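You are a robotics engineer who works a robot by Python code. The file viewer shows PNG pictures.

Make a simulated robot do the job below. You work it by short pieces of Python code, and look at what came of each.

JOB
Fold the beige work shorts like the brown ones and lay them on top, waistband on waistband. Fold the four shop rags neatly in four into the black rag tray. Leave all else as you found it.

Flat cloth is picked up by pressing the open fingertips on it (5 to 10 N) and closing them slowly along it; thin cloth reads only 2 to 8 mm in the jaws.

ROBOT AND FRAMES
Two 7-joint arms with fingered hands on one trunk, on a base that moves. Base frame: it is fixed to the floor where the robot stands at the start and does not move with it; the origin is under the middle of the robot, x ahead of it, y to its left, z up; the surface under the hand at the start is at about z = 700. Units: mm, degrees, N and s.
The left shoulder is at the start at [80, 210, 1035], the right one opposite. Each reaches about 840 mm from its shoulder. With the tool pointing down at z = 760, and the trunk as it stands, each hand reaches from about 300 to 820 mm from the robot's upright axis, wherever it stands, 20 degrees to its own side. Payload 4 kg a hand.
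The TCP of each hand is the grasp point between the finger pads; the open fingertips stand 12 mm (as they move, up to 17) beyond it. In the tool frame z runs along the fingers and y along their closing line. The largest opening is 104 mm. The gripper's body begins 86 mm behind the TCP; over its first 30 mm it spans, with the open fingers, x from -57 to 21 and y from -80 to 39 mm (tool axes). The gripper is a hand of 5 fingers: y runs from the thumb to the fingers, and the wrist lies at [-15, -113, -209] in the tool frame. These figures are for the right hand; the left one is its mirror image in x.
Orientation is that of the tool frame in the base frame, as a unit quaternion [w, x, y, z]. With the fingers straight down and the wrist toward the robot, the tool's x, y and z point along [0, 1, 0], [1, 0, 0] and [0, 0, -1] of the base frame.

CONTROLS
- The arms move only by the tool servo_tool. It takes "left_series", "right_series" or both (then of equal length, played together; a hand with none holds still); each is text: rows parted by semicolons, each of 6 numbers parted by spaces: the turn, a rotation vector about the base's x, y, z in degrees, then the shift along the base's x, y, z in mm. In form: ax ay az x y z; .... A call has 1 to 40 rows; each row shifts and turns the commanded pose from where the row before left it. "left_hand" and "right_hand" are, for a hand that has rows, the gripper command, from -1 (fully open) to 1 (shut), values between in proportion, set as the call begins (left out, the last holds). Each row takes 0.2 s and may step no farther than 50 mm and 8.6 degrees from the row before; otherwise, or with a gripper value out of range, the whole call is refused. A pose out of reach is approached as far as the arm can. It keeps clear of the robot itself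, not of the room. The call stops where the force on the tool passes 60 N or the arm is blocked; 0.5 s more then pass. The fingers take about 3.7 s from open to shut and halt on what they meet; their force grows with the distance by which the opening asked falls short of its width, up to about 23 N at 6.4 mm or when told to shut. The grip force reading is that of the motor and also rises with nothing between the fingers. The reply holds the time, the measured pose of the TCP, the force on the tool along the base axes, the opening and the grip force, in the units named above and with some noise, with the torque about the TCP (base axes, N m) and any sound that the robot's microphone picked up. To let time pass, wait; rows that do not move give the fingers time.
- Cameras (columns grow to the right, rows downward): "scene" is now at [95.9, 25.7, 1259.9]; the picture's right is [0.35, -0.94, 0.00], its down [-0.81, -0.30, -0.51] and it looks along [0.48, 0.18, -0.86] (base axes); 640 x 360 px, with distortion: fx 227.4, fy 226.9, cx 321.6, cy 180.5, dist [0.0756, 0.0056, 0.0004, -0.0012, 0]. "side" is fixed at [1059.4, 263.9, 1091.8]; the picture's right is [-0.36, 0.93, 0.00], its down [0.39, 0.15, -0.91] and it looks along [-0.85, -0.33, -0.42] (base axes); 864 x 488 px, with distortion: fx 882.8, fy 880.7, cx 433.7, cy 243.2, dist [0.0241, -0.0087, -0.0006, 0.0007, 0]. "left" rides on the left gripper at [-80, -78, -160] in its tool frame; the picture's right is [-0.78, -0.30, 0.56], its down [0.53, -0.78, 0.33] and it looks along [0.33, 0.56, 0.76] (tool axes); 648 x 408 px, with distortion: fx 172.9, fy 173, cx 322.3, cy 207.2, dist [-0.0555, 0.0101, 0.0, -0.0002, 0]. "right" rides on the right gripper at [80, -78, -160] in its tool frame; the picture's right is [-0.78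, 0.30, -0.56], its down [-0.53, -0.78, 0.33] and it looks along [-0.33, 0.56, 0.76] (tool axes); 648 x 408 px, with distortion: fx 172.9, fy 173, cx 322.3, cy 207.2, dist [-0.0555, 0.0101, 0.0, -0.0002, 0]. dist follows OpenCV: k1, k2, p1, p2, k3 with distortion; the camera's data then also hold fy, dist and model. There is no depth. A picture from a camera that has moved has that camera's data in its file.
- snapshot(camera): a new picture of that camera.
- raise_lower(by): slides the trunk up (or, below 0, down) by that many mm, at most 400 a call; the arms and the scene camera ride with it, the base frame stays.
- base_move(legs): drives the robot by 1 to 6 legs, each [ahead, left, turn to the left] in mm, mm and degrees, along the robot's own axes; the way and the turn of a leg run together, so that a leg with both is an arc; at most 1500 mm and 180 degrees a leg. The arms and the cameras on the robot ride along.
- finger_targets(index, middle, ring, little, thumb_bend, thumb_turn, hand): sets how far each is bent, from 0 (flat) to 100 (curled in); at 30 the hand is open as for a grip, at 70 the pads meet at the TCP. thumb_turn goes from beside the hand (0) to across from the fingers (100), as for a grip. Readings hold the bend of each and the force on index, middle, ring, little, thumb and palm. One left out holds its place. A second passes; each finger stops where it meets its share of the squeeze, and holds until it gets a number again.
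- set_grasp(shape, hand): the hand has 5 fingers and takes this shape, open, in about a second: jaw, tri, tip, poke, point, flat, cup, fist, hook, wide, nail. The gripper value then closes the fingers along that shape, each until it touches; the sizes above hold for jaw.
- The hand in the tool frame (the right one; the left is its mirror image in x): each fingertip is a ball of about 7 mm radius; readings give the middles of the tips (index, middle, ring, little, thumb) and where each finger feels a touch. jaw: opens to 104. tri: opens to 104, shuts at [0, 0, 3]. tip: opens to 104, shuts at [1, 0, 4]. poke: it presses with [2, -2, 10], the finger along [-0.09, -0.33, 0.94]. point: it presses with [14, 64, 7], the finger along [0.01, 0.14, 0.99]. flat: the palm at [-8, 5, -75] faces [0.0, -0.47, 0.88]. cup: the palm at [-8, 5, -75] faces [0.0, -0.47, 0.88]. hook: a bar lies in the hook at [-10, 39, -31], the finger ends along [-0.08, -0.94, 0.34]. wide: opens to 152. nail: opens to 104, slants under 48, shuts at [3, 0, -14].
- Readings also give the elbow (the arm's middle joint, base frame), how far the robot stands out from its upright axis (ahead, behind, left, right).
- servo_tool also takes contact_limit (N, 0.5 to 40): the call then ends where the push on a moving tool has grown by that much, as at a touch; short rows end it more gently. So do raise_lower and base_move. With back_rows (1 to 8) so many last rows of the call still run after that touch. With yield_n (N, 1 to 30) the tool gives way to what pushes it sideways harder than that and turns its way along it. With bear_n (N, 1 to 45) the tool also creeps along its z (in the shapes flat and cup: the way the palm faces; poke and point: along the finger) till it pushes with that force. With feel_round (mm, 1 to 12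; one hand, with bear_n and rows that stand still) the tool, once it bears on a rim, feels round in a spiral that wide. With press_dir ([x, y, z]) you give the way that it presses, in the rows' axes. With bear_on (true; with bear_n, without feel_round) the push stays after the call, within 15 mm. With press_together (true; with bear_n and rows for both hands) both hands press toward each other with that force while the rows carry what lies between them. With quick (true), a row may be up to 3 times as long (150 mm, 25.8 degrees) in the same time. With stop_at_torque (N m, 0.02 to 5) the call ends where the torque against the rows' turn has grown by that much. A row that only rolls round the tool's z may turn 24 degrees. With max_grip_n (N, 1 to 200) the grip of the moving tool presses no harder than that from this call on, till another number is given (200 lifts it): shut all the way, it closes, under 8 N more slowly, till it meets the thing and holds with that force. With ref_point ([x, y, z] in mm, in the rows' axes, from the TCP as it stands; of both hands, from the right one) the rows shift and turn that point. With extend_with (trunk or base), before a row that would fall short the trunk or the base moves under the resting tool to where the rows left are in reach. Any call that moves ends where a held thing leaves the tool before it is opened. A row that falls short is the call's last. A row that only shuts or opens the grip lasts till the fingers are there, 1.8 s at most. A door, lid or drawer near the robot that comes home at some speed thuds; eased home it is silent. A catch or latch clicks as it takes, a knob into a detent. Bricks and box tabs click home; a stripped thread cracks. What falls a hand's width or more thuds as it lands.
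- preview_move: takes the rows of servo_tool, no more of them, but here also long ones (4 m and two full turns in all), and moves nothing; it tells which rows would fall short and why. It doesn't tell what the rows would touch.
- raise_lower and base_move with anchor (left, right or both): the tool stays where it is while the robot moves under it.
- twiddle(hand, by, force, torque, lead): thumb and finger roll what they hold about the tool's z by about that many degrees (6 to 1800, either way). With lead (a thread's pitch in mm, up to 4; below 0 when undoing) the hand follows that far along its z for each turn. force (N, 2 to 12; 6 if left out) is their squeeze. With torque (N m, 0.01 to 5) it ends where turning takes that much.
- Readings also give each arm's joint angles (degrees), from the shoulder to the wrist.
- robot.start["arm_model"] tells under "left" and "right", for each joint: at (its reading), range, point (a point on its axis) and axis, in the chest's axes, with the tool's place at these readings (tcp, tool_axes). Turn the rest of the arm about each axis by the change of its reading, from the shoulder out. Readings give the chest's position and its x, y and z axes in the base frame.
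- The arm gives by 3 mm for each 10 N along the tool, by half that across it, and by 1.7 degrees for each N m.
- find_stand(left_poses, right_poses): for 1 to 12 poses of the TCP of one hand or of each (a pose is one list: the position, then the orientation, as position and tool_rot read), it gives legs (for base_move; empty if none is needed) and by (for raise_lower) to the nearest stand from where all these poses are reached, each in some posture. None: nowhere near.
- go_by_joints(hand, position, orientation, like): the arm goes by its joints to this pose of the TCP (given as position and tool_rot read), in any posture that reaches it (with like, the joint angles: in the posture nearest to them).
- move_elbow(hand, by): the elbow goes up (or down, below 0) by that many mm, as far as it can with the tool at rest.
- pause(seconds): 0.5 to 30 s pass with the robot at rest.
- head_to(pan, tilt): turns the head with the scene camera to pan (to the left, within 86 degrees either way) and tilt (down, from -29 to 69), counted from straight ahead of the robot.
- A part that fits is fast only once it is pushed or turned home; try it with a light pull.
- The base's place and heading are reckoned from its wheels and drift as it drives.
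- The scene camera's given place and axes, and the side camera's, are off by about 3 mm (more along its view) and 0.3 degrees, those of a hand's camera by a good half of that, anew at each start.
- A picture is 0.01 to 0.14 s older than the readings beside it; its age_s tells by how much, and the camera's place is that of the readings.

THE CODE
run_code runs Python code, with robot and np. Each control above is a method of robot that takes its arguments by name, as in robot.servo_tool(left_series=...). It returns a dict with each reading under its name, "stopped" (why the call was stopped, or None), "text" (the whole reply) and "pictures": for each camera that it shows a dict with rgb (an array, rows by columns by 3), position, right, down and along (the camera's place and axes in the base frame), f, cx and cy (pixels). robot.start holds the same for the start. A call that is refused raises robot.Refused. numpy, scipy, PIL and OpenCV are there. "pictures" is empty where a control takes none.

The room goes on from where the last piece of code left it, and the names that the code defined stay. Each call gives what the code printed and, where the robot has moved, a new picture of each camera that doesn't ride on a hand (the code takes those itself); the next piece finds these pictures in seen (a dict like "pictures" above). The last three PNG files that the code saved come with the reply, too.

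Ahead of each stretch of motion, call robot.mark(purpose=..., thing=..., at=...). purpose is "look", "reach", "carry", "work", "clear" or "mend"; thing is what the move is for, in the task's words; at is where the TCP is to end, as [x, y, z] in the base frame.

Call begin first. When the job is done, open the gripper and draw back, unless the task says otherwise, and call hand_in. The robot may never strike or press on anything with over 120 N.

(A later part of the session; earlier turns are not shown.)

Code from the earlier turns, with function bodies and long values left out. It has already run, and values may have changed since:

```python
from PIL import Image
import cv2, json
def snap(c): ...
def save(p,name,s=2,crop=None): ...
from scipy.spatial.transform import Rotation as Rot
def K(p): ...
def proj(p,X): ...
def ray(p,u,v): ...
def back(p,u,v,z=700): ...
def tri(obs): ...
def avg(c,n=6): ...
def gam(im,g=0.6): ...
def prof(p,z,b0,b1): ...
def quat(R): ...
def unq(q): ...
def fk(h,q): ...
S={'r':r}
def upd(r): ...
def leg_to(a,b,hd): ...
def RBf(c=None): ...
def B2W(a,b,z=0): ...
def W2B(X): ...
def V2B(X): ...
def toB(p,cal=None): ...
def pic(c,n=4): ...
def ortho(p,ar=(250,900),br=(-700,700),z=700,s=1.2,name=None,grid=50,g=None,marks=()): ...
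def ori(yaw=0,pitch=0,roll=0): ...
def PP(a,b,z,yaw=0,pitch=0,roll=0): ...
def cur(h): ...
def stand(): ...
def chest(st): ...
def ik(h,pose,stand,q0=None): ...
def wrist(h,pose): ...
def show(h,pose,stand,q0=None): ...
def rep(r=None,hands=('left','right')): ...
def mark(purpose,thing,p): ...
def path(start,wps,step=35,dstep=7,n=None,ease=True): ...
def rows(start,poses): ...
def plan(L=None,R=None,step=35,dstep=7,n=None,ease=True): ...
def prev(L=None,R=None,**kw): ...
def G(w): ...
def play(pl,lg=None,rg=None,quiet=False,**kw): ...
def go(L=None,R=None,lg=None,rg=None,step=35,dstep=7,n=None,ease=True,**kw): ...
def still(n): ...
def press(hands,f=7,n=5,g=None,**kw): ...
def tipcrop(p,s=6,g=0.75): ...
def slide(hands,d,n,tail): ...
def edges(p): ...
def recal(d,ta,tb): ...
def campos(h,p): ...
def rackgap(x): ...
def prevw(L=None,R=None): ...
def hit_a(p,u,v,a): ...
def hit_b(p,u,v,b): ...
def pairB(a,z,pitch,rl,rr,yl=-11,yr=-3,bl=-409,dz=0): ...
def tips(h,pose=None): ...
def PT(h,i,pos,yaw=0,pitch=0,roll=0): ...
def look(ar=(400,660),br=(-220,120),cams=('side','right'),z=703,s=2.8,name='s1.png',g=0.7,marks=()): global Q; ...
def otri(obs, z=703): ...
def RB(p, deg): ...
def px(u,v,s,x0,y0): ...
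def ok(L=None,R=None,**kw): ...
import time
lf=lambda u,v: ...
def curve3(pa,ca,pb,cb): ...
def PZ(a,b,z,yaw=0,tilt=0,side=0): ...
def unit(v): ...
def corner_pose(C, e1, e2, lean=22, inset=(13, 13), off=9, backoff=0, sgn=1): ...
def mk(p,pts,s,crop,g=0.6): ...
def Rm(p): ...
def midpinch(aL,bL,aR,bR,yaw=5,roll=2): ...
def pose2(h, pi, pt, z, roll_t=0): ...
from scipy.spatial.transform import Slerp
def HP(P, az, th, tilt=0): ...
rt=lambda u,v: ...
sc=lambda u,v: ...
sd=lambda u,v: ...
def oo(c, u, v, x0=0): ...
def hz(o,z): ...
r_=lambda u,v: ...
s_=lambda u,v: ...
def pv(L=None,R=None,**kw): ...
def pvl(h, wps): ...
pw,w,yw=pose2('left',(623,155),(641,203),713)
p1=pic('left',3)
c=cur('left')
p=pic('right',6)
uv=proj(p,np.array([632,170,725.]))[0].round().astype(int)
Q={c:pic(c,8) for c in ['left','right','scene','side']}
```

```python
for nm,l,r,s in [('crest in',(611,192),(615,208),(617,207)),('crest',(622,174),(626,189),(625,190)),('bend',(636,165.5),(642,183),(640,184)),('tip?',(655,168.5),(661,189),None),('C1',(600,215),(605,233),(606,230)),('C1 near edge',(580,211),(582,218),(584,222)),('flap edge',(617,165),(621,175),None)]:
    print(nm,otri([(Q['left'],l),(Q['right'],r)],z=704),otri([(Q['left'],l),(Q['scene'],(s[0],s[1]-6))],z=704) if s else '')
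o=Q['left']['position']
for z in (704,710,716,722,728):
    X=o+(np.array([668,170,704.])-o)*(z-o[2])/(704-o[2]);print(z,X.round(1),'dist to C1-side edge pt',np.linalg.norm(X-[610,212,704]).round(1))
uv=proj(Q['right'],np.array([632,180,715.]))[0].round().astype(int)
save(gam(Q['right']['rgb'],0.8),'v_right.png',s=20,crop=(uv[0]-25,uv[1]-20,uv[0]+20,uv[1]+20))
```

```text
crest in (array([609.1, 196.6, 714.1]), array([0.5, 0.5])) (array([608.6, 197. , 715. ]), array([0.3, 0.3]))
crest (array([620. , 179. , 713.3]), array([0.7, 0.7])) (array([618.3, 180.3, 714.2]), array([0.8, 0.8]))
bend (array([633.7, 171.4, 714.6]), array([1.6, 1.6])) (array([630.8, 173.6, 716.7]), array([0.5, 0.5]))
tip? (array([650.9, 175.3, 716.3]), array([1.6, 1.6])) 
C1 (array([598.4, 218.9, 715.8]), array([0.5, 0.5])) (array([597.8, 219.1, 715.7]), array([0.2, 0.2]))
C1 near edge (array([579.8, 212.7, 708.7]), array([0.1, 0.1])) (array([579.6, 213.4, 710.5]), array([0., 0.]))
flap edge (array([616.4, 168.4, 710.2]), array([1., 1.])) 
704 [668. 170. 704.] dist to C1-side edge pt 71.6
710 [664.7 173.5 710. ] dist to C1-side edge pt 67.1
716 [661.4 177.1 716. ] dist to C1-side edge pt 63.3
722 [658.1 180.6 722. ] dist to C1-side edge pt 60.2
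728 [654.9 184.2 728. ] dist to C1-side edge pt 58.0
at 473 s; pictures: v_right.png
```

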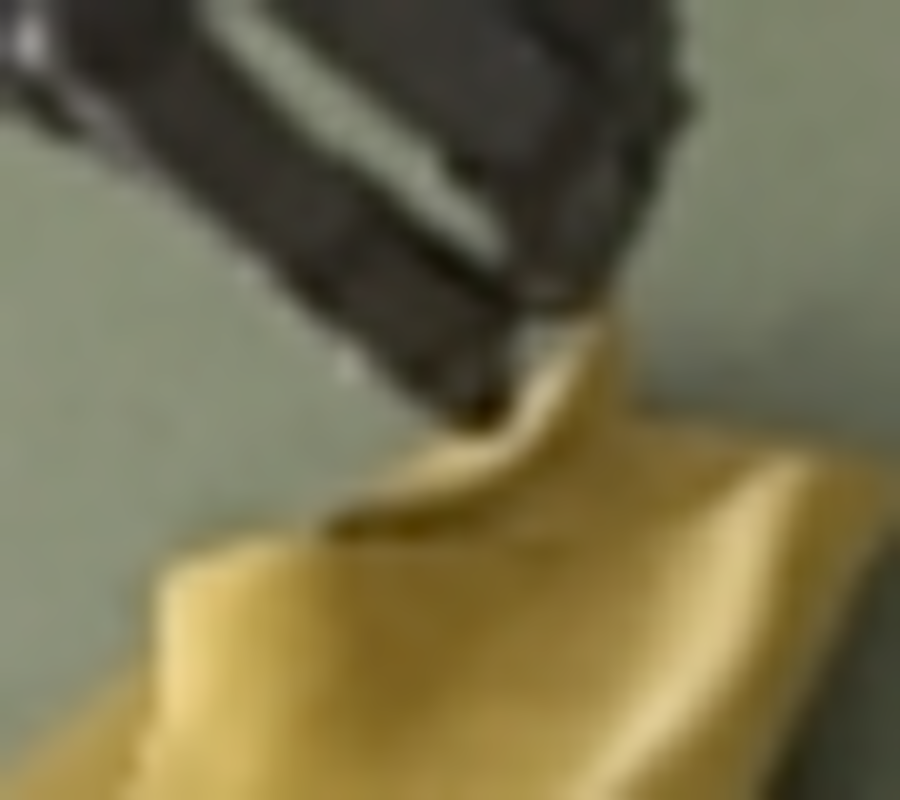

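```python
pw,w,yw=pose2('left',(629.5,149),(635,198),715);print(pw[0].round(1),w,yw)
a,b=pw[0][:2]
mark('mend','yellow shop rag, bare corner again',(a,b,713))
go([PZ(a,b,738,yw,0,2)],lg=G(w),n=5,quiet=True)
look(ar=(570,700),br=(110,240),cams=('left','right'),z=704,s=4.6,g=0.9,marks=[(629.5,149),(635,198)],name='s2.png')
go([PZ(a,b,715,yw,0,2)],n=4,quiet=True)
press(['left'],9,4);print(tips('left').round(1))
p1=pic('left',3)
press(['left'],9,3,g=G(14));print(tips('left').round(1))
p=pic('left',3)
Image.fromarray(np.hstack([cv2.resize(gam(q['rgb'],0.9)[200:310,290:410],None,fx=7,fy=7,interpolation=cv2.INTER_CUBIC) for q in (p1,p)])).save('s1.png')
p=pic('right',6);uv=proj(p,np.array([632,175,715.]))[0].round().astype(int);save(gam(p['rgb'],0.8),'v_right.png',s=14,crop=(uv[0]-30,uv[1]-25,uv[0]+30,uv[1]+25))
```

```text
[635.2 173.5 715. ] 34.94129136015927 -89.41500381527611
t 476.7 stopped None stand [  48.5  -34.1   -0.2 1112.3] clock 05 17:41
  left [635.6 172.9 712.5] F [1.5 1.  8. ] w 34.9 gf 0.1 ff [0.0, 0.0, 0.0, 0.0, 2.9, 0.1] elb [344. 326. 961.] q [ 32.  61. -68.  39.  93. -78. -93.]
[[630.  148.8 709. ]
 [647.6 148.4 709.3]
 [664.1 147.9 713.8]
 [678.7 146.4 726. ]
 [634.6 198.  709.4]]
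t 478.4 stopped None stand [  48.6  -34.2   -0.2 1112.2] clock 05 17:42
  left [635.7 172.1 711.6] F [2.4 0.4 7.8] w 10.6 gf 1.6 ff [0.0, 0.0, 0.0, 0.0, 0.0, 0.0] elb [344. 326. 961.] q [ 32.  61. -68.  39.  93. -77. -93.]
[[630.1 164.1 708.7]
 [646.9 161.8 708.5]
 [664.2 166.6 710.9]
 [678.  164.3 724.8]
 [634.9 181.3 710. ]]
at 478 s; pictures: scene, side, s2.png, s1.png, v_right.png
```

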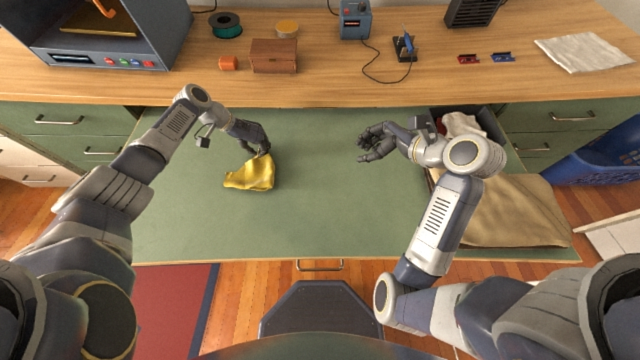

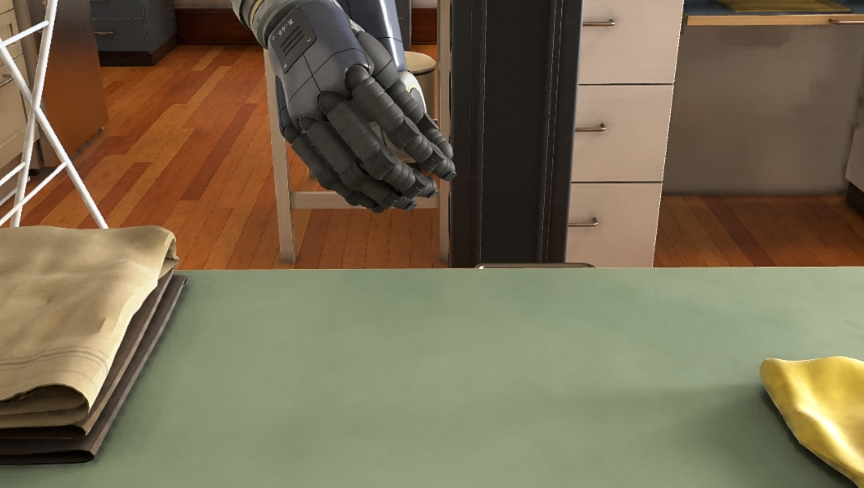

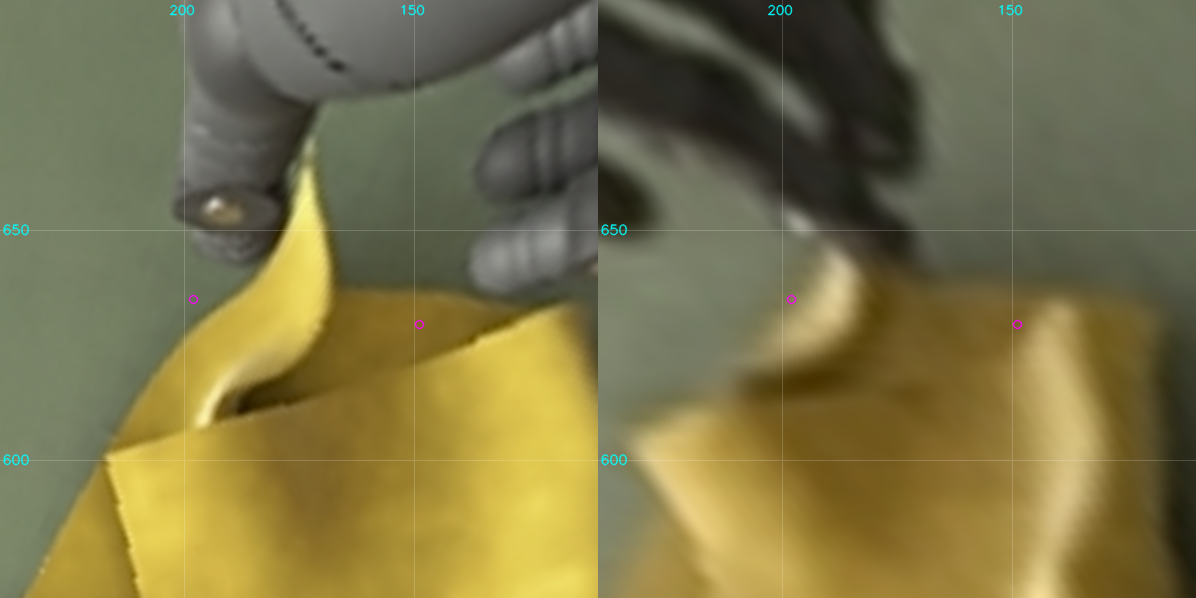

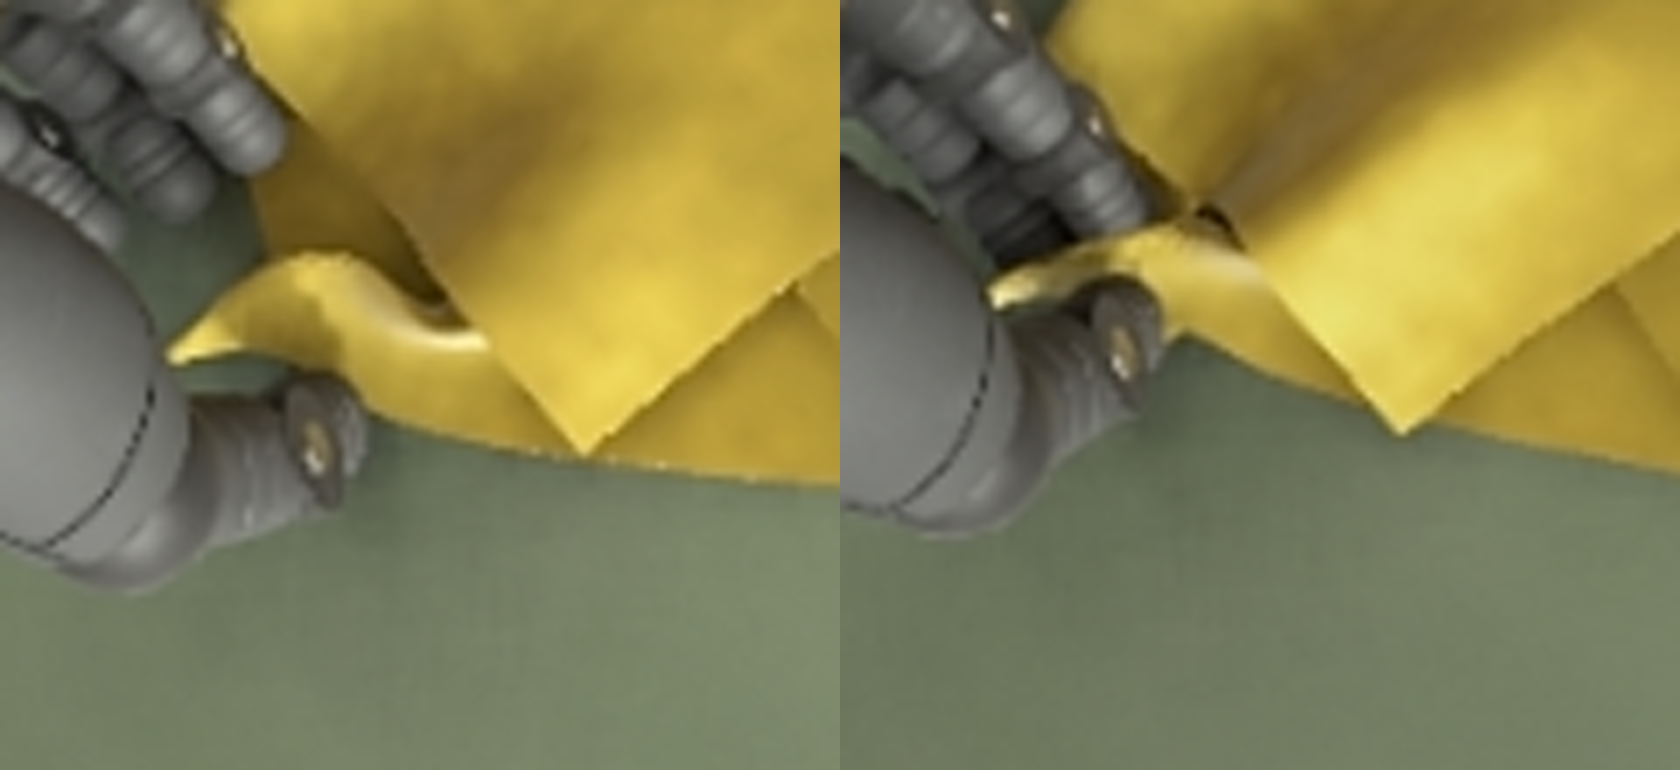

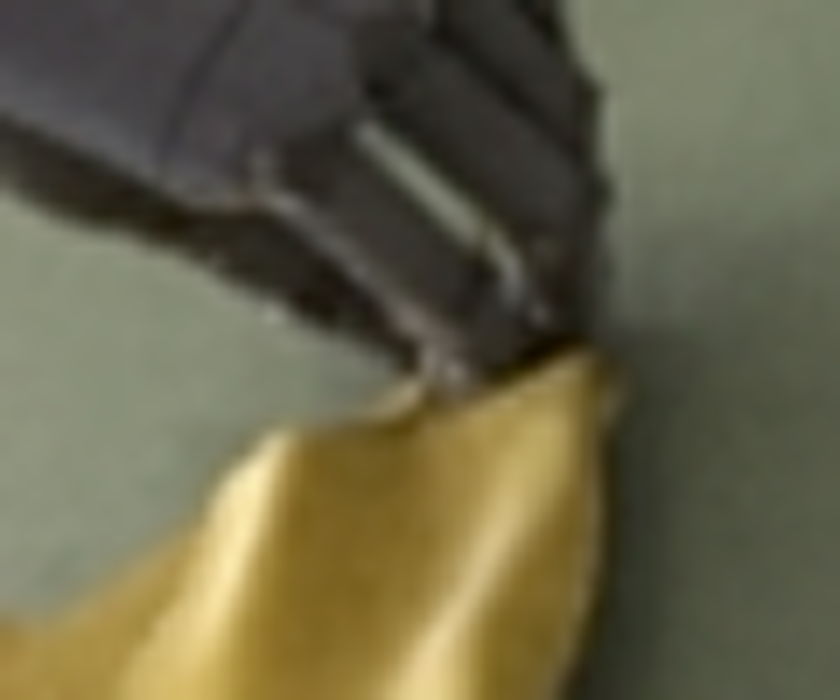

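```python
press(['left'],8,2,g=1)
c=cur('left')
go(L=[PZ(c[0][0]-3,c[0][1],745,yw,3,2)],n=5)
p=pic('left',3);save(gam(p['rgb'],0.9),'v_left.png',s=7,crop=(290,190,430,320))
p=pic('right',6);uv=proj(p,np.array([632,175,725.]))[0].round().astype(int);save(gam(p['rgb'],0.8),'v_right.png',s=14,crop=(uv[0]-30,uv[1]-25,uv[0]+30,uv[1]+25))
print(np.array(S['r']['left_fingertips']).round(1))
```

```text
t 479.4 stopped None stand [  48.5  -34.1   -0.2 1112.2] clock 05 17:42
  left [634.6 172.7 712.1] F [0.9 1.5 7.6] w 4.5 gf 23.6 ff [0.1, 0.1, 0.1, 0.0, 0.0, 0.0] elb [343. 326. 961.] q [ 32.  61. -68.  39.  93. -78. -93.]
t 480.9 stopped None stand [  48.6  -34.2   -0.2 1112.2] clock 05 17:42
  left [631.8 173.4 742.2] F [1.  0.  0.7] w 0.0 gf 23.5 ff [0.0, 0.0, 0.0, 0.1, 0.1, 0.0] elb [338. 336. 964.] q [ 35.  62. -66.  43.  94. -81. -91.]
[[ -4.9   7.2   4.8]
 [ 11.3   7.    2.8]
 [ 27.8   0.8   1.4]
 [ 42.2   2.7 -11.8]
 [ -0.1  -7.3   1.9]]
at 481 s; pictures: scene, side, v_left.png, v_right.png
```

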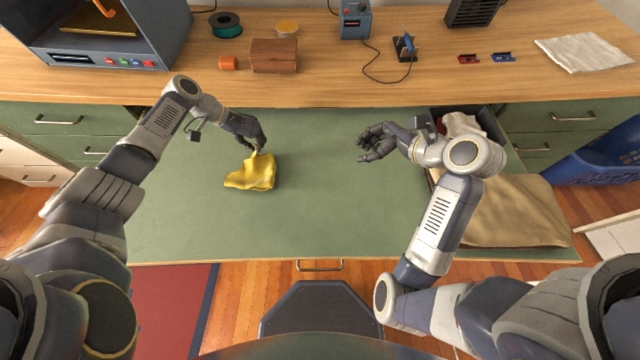

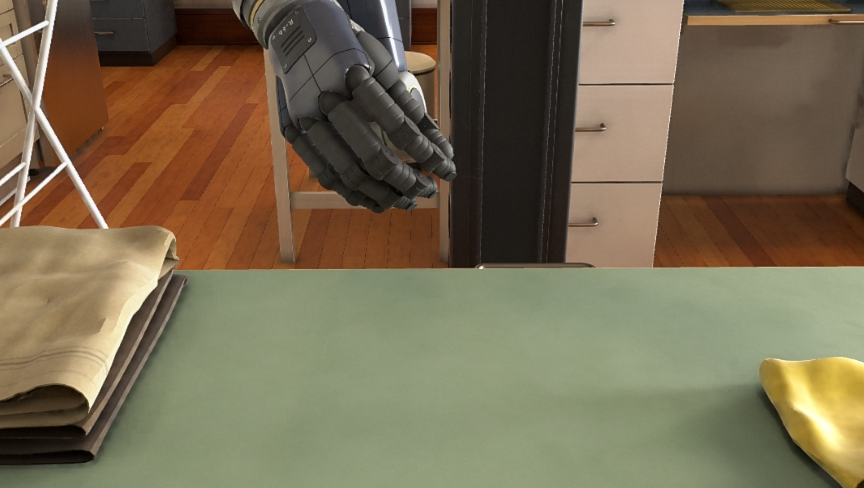

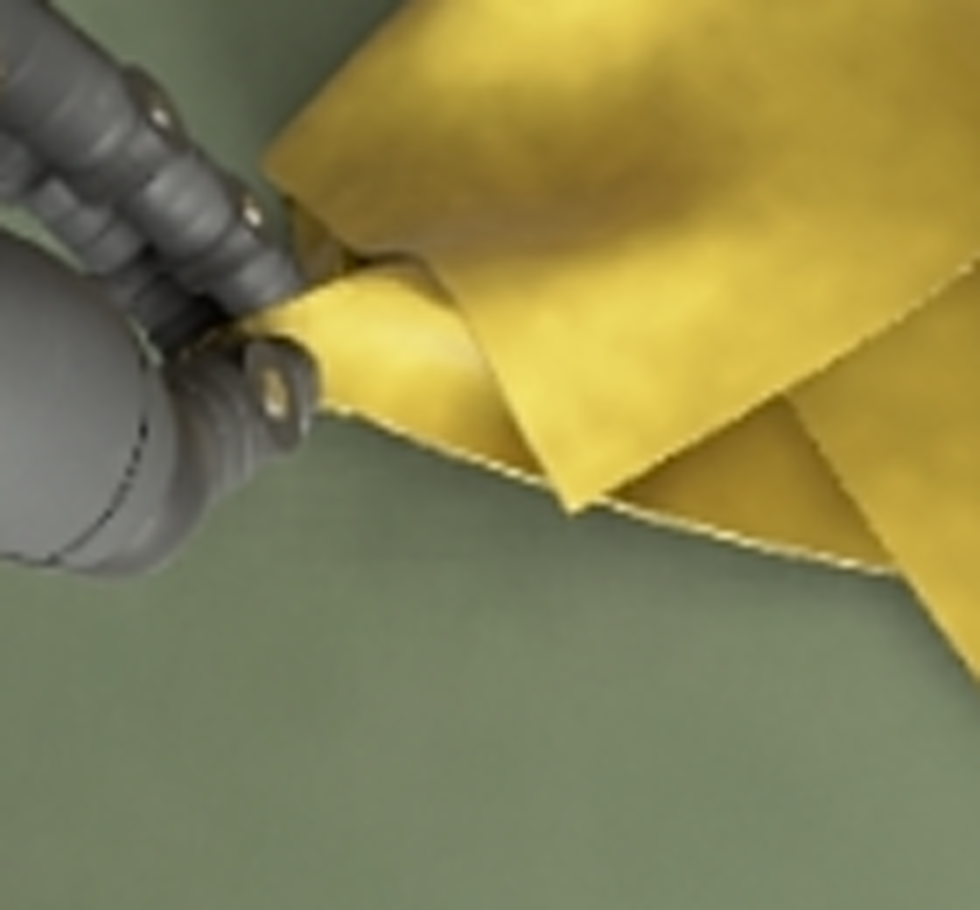

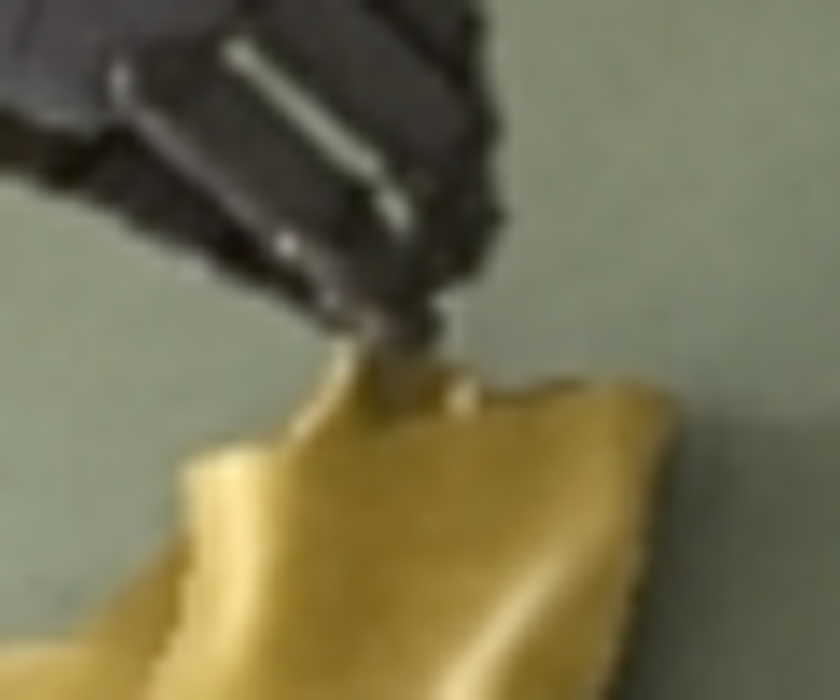

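```python
LP=[PZ(600,150,840,-94,14),PZ(552,75,955,-99,28),PZ(525,15,1016,-102,35)]
mark('carry','yellow shop rag, lifted to hang open',LP[-1][0])
go(LP,step=24)
time.sleep(2)
```

```text
t 485.1 stopped None stand [  48.5  -34.1   -0.2 1111.9] clock 05 17:43
  left [ 525.1   14.6 1016.5] F [1.1 1.6 2.1] w 0.0 gf 22.8 ff [0.0, 0.0, 0.0, 0.1, 0.0, 0.0] elb [347. 336. 977.] q [ 34.  66. -50.  75. 121. -89. -61.]
at 485 s; pictures: scene, side
```

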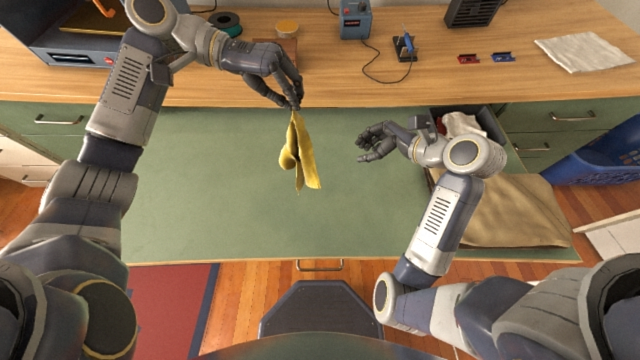

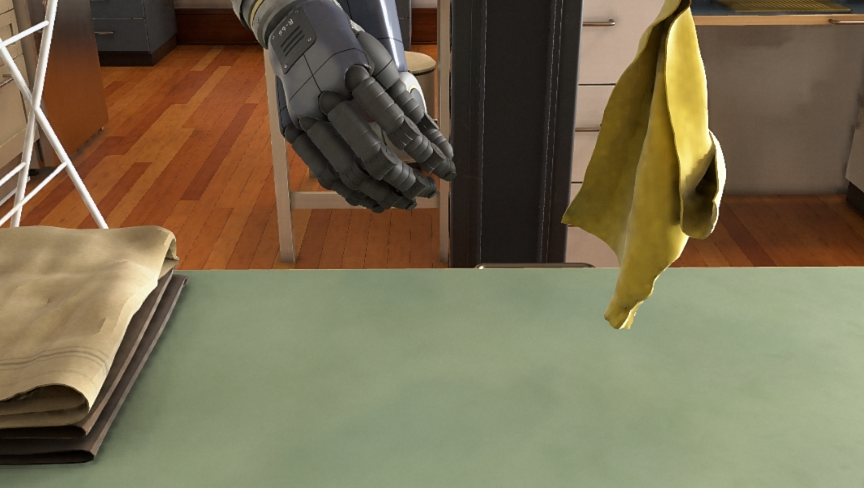

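```python
time.sleep(2)
Q={c:pic(c,4) for c in ['side','right','scene','left']}
save(gam(Q['right']['rgb'],0.8),'v_right.png',s=4.5,crop=(110,130,360,340))
save(gam(Q['side']['rgb'],0.9),'v_side.png',s=2.4,crop=(420,0,800,440))
save(gam(Q['scene']['rgb'],0.9),'v_scene.png',s=8,crop=(260,90,390,210))
```

```text
at 488 s; pictures: v_right.png, v_side.png, v_scene.png
```

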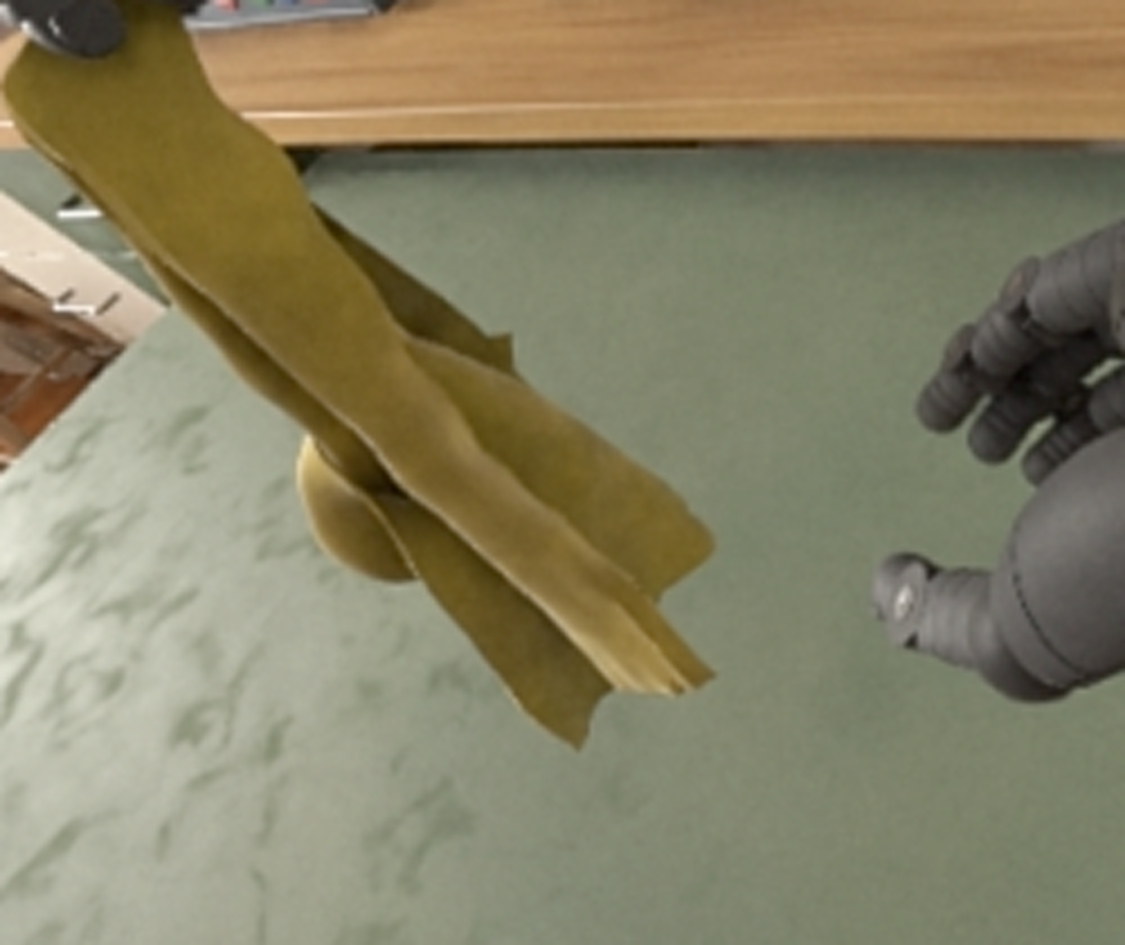

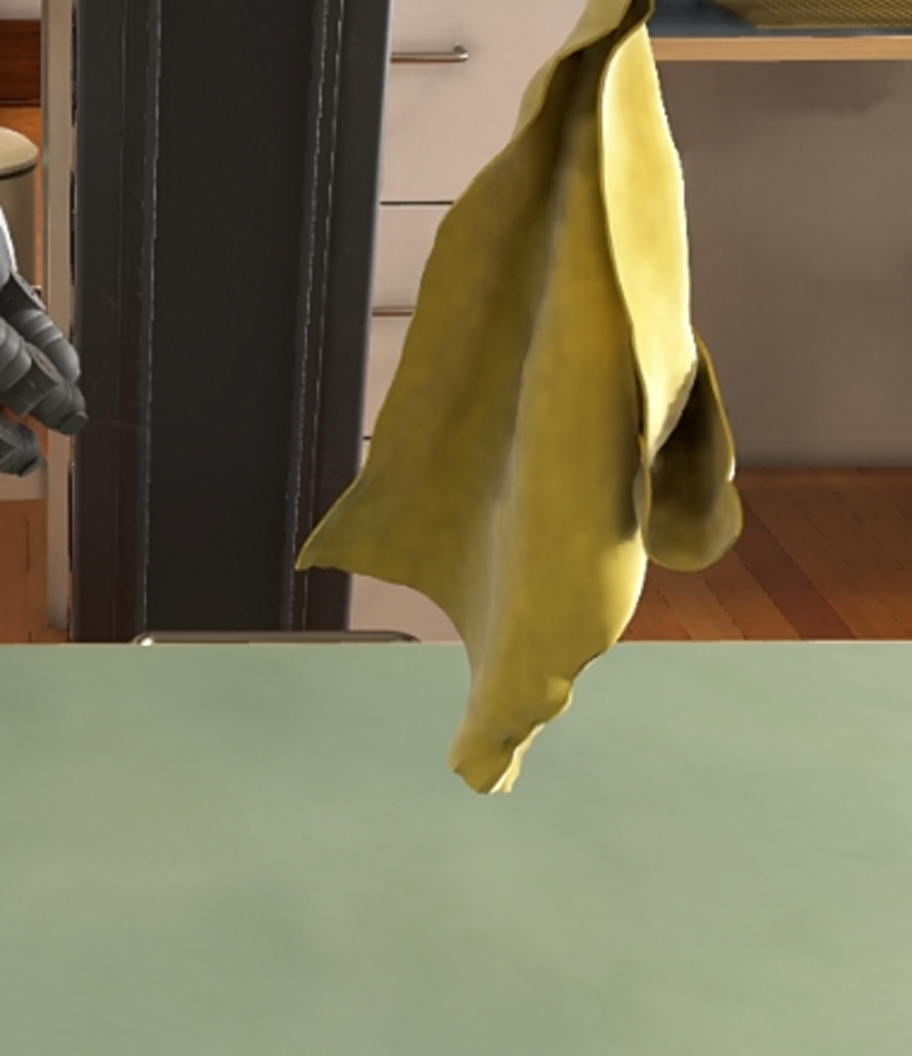

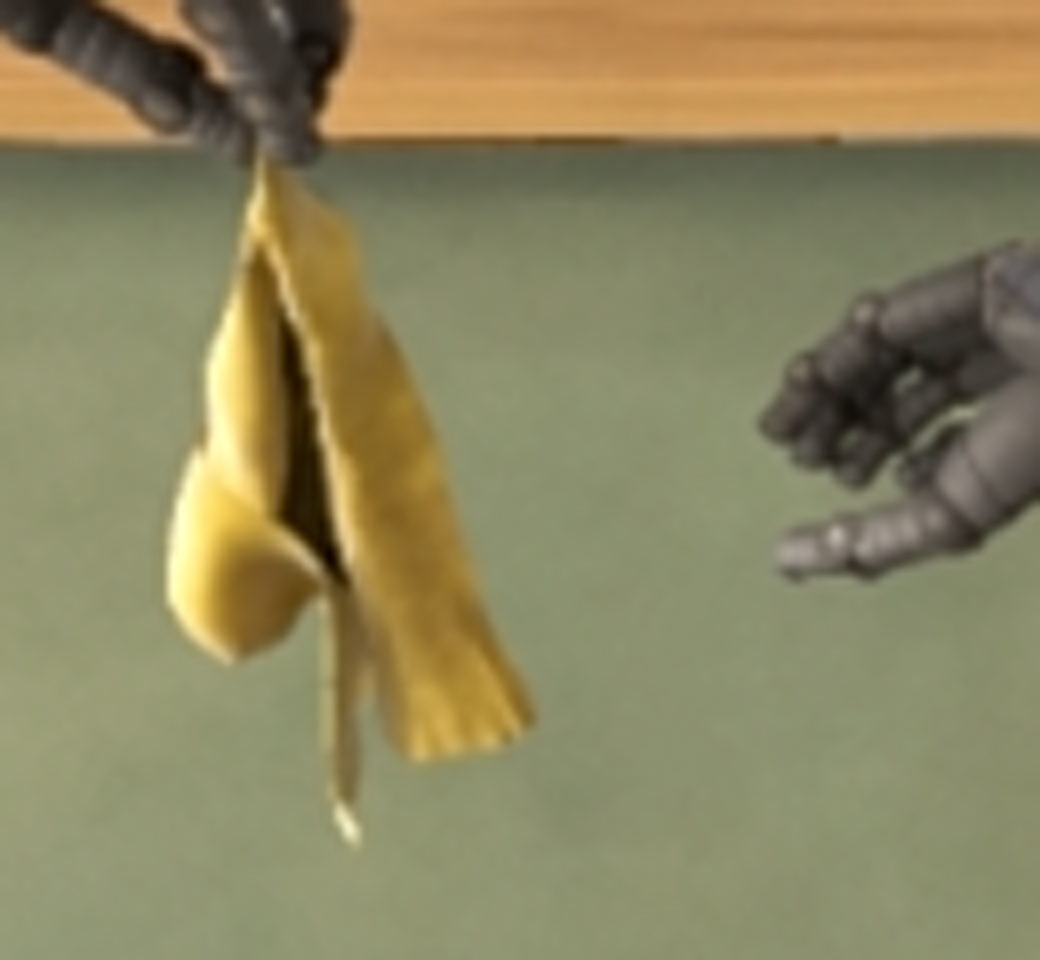

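```python
sd=lambda u,v:(Q['side'],*px(u,v,2.4,420,0));rt=lambda u,v:(Q['right'],*px(u,v,4.5,110,130));sc=lambda u,v:(Q['scene'],*px(u,v,8,260,90))
print(tri([sd(296,570),rt(717,677)]),tri([sd(296,570),sc(536,722)]),tri([sd(296,570),rt(717,677),sc(536,722)]))
print('up');curve3(sd,[(325,520),(360,475),(385,405),(420,290),(445,215)],rt,[(717,677),(660,602),(600,555),(520,485),(470,440),(440,385),(400,325),(340,245)])
print('up/scene');curve3(sd,[(325,520),(360,475),(385,405),(420,290),(445,215)],sc,[(536,722),(515,665),(480,600),(450,500),(430,420),(400,350),(370,300)])
print('low');curve3(sd,[(330,568),(370,577),(410,587),(440,607)],rt,[(717,677),(690,690),(650,693),(612,688)])
print('low/scene');curve3(sd,[(330,568),(370,577),(410,587),(440,607)],sc,[(536,722),(500,745),(460,755),(412,762),(385,720)])
T=tips('right')
for c,s,x0,y0 in [('side',2.4,420,0),('scene',8,260,90)]:
    print(c,[((proj(Q[c],t)[0]-[x0,y0]+.5)*s).round() for t in T[[0,1,4]]])
```

```text
(array([466.2, -56.3, 811.2]), [array([-0.,  0.]), array([-0., -0.])]) (array([467.2, -53.7, 811.6]), [array([3.5, 0. ]), array([1. , 0.1])]) (array([466.9, -54.4, 810.9]), [array([2.5, 0.7]), array([-0.9, -0.7]), array([1.2, 0.4])])
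up
   [474.5 -49.2 832.2] 0.4
   [480.6 -40.3 849.8] 0.4
   [483.  -34.8 873.3] 0.0
   [487.4 -28.  910.3] 0.3
   [495.1 -24.2 934.5] 0.4
up/scene
   [465.9 -48.  828.4] 0.1
   [476.6 -39.6 848.1] 0.1
   [475.2 -33.4 870.4] 0.0
   [478.3 -26.2 907.6] 0.1
   [483.4 -21.7 931.5] 0.0
low
   [460.1 -44.5 809.1] 0.3
   [457.8 -30.9 804.8] 0.0
   [457.4 -17.6 800.9] 0.2
   [458.   -7.8 793.6] 1.5
low/scene
   [463.8 -45.1 810.8] 0.1
   [460.  -31.4 805.8] 0.1
   [459.4 -18.  801.9] 0.0
   [462.   -8.4 795.9] 0.1
side [array([ 56., 400.]), array([ 13., 441.]), array([ 52., 358.])]
scene [array([802., 426.]), array([834., 455.]), array([816., 554.])]
at 488 s; pictures: none, as the robot has not moved
```

```python
C=np.array([466.5,-58,811]);e1=unit(np.array([.28,.37,.88]));e2=unit(np.array([-.25,.94,-.235]))
P=C+16*e1+14*e2
Rg=HP(P,2,52,-8);M=Rg[1].as_matrix();Rg=(P-3.5*M[:,2]-3*M[:,0]+1*M[:,1],Rg[1]);print(Rg[0].round(1),M.round(2))
Rp=(Rg[0]-48*M[:,2],Rg[1]);print(ok(R=[Rp,Rg],step=20))
mark('reach','yellow shop rag, second corner',Rg[0])
go(R=[Rp,Rg],rg=G(24),step=20)
Q={c:pic(c,2) for c in ['side','right','scene']}
save(gam(Q['right']['rgb'],0.8),'v_right.png',s=5,crop=(200,160,400,340))
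save(gam(Q['side']['rgb'],0.9),'v_side.png',s=3,crop=(440,100,760,360))
save(gam(Q['scene']['rgb'],1.0),'v_scene.png',s=8,crop=(270,110,380,210))
```

```text
[469.1 -43.3 821.5] [[-0.   1.  -0.2]
 [ 0.6  0.1  0.8]
 [ 0.8 -0.1 -0.6]]
(True, 'every row is in reach')
t 490.7 stopped None stand [  48.5  -34.1   -0.2 1111.9] clock 05 17:44
  right [469.1 -43.7 821.2] F [-0.3 -1.   3.4] w 22.9 gf 0.1 ff [0.0, 0.0, 0.0, 0.0, 0.0, 0.1] elb [ 121. -235.  812.] q [-43.   3.  40. 111.  43. -77.  18.]
at 491 s; pictures: scene, side, v_right.png, v_side.png, v_scene.png
```

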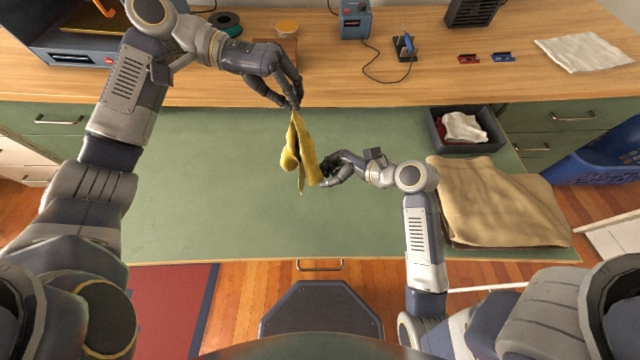

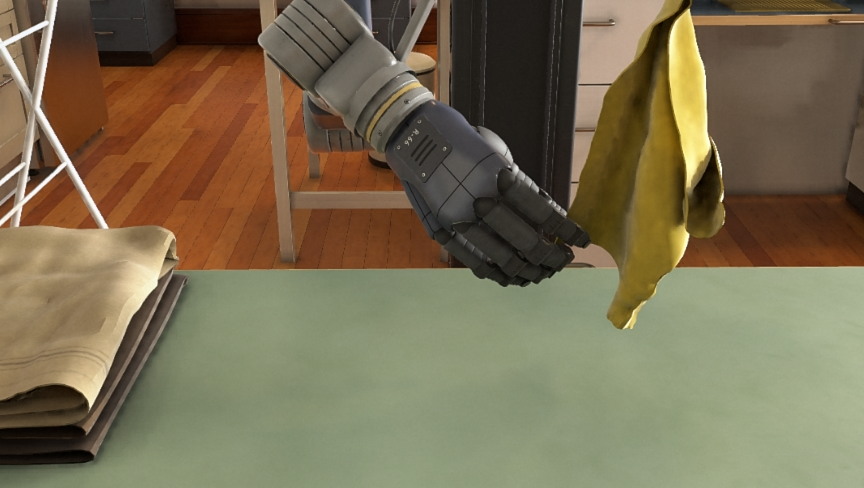

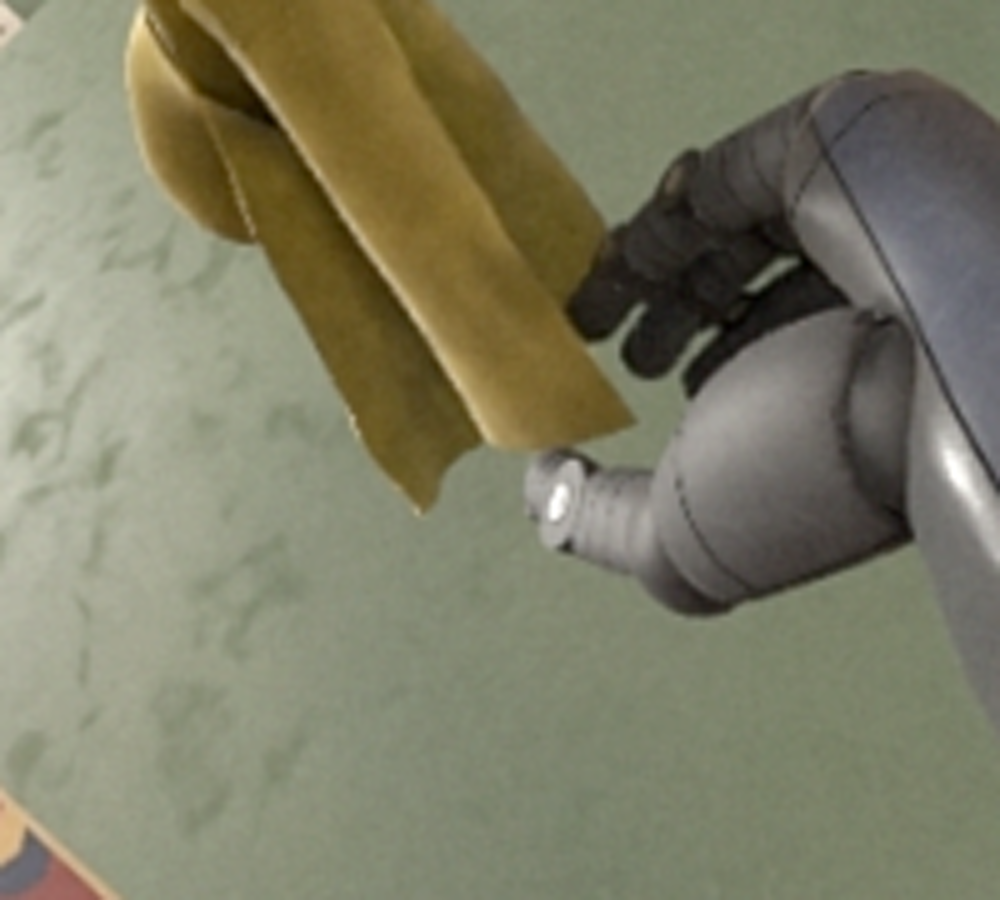

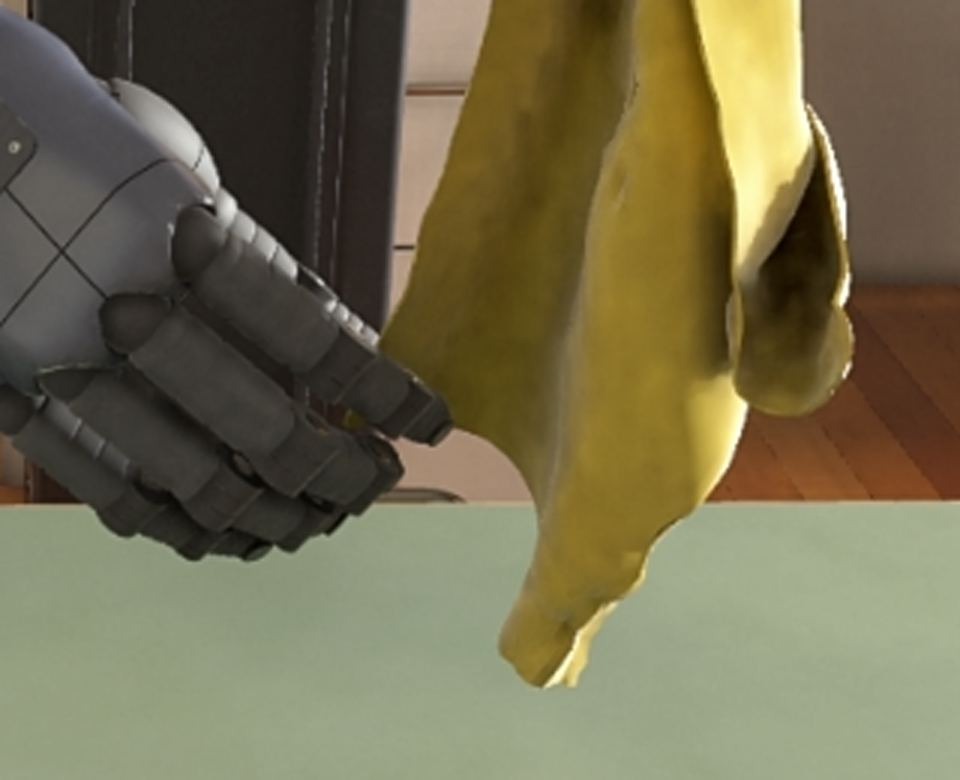

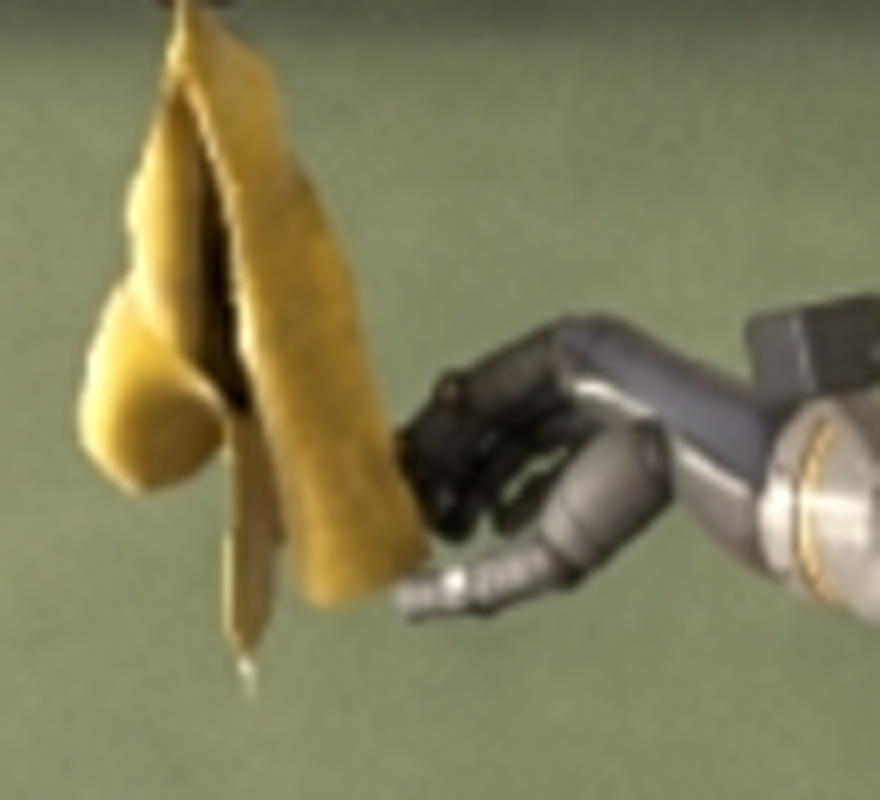

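```python
c=cur('right')
go(R=[(c[0]+np.array([-1,4,2.]),c[1])],rg=1,n=6)
Q={c:pic(c,2) for c in ['right']}
save(gam(Q['right']['rgb'],0.8),'v_right.png',s=5,crop=(200,160,400,340))
cl=cur('left');cr=cur('right');d0=np.linalg.norm(cl[0]-cr[0]);print(d0)
sp=d0-5
Lf=PP(485,-33+sp/2,968,-88,32,-8);Rf=PP(485,-33-sp/2,968,0,28,-3)
sL=Slerp([0,1],Rot.concatenate([cl[1],Lf[1]]));sR=Slerp([0,1],Rot.concatenate([cr[1],Rf[1]]))
Lm=(np.array([505,44,992.]),sL(.5));Rm_=(np.array([474,-116,880.]),sR(.5))
pl=plan([Lm,Lf],[Rm_,Rf],step=22,dstep=6)
print([round(np.linalg.norm(a[0]-b[0])) for a,b in zip(pl['left'],pl['right'])],ok([Lm,Lf],[Rm_,Rf],step=22,dstep=6))
```

```text
t 493.1 stopped None stand [  48.5  -34.1   -0.2 1111.9] clock 05 17:44
  right [469.1 -40.1 824.2] F [-0.4 -1.5  1.9] w 0.0 gf 22.7 ff [0.0, 0.0, 0.1, 0.0, 0.1, 0.0] elb [ 122. -234.  812.] q [-43.   3.  40. 111.  43. -77.  18.]
207.32353942570052
[204, 202, 200, 200, 199, 199, 197, 196, 196, 196, 198, 200, 202] (True, 'every row is in reach')
at 493 s; pictures: scene, side, v_right.png
```

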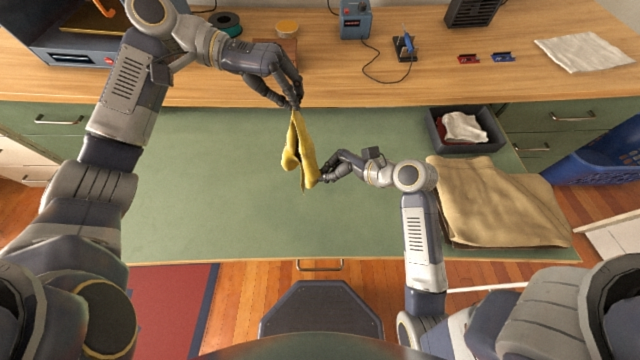

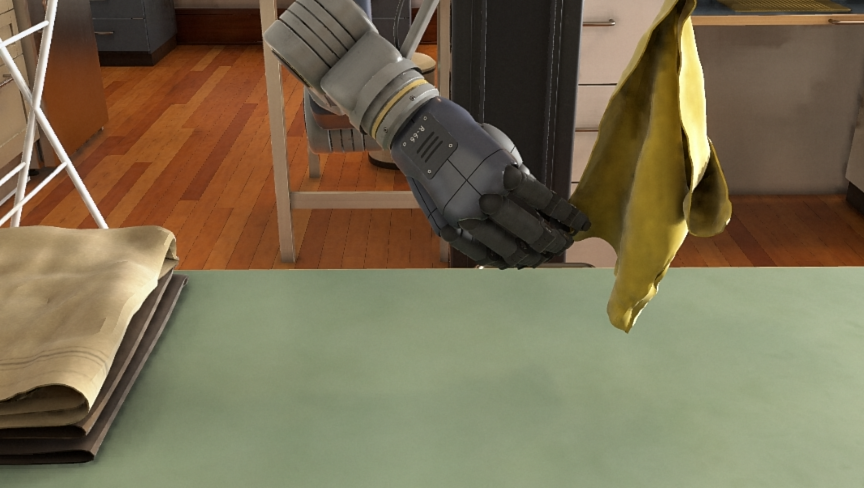

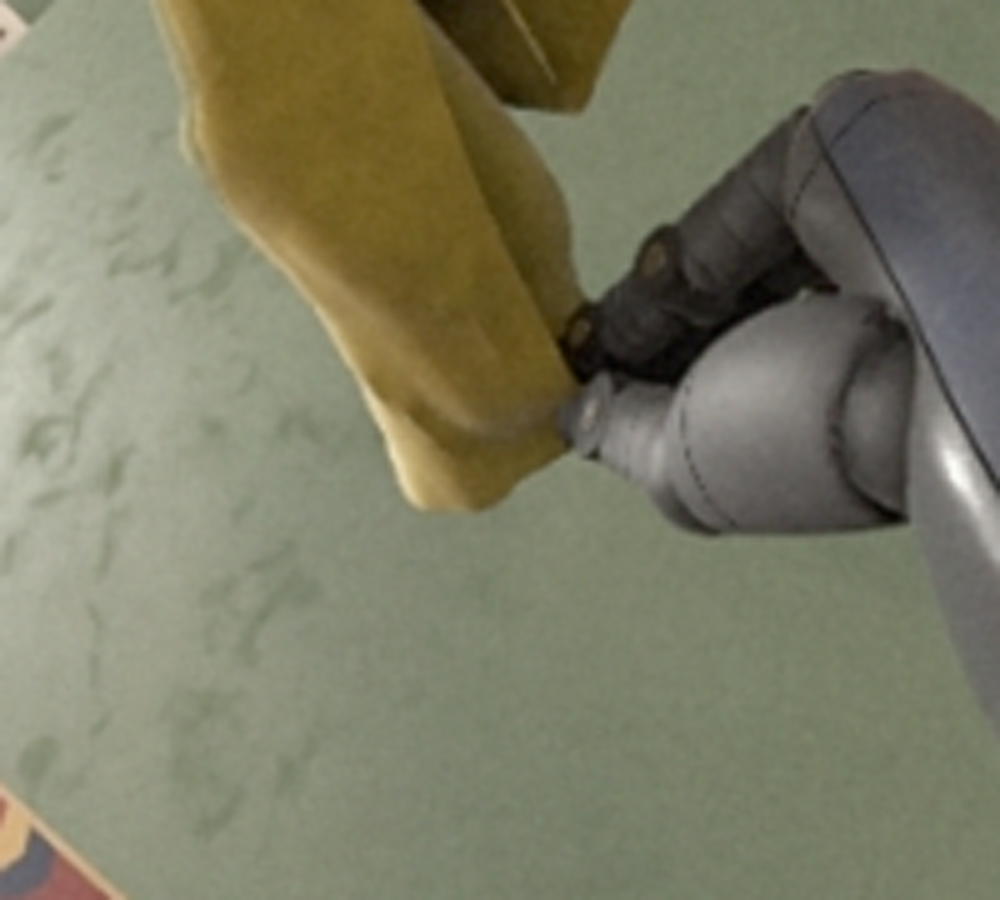

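```python
sp=199
Lf=PP(485,-33+sp/2,968,-88,32,-8);Rf=PP(485,-33-sp/2,968,0,28,-3)
pl=plan([Lm,Lf],[Rm_,Rf],step=22,dstep=6)
mark('work','yellow shop rag, spread out',Rf[0])
play(pl)
time.sleep(1.5)
Q={c:pic(c,1) for c in ['side','right','scene','left']}
save(gam(Q['scene']['rgb'],0.9),'v_scene.png',s=5,crop=(230,80,430,240))
save(gam(Q['side']['rgb'],0.9),'v_side.png',s=2.4,crop=(380,0,830,400))
```

```text
t 496.5 stopped None stand [  48.5  -34.1   -0.2 1111.9] clock 05 17:45
  left [485.1  66.6 967.5] F [ 1.3 -2.4  2.2] w 0.0 gf 22.5 ff [0.1, 0.0, 0.0, 0.0, 0.0, 0.0] elb [246. 400. 949.] q [ 59.  59. -64. 123.  79. -72. -45.]
  right [ 483.9 -131.   967.3] F [-1.5  2.4  0.8] w 0.0 gf 22.8 ff [0.1, 0.0, 0.0, 0.1, 0.1, 0.0] elb [ 172. -172.  824.] q [-55.  20.  22. 136. -35. -90.   6.]
at 498 s; pictures: scene, side, v_scene.png, v_side.png
```

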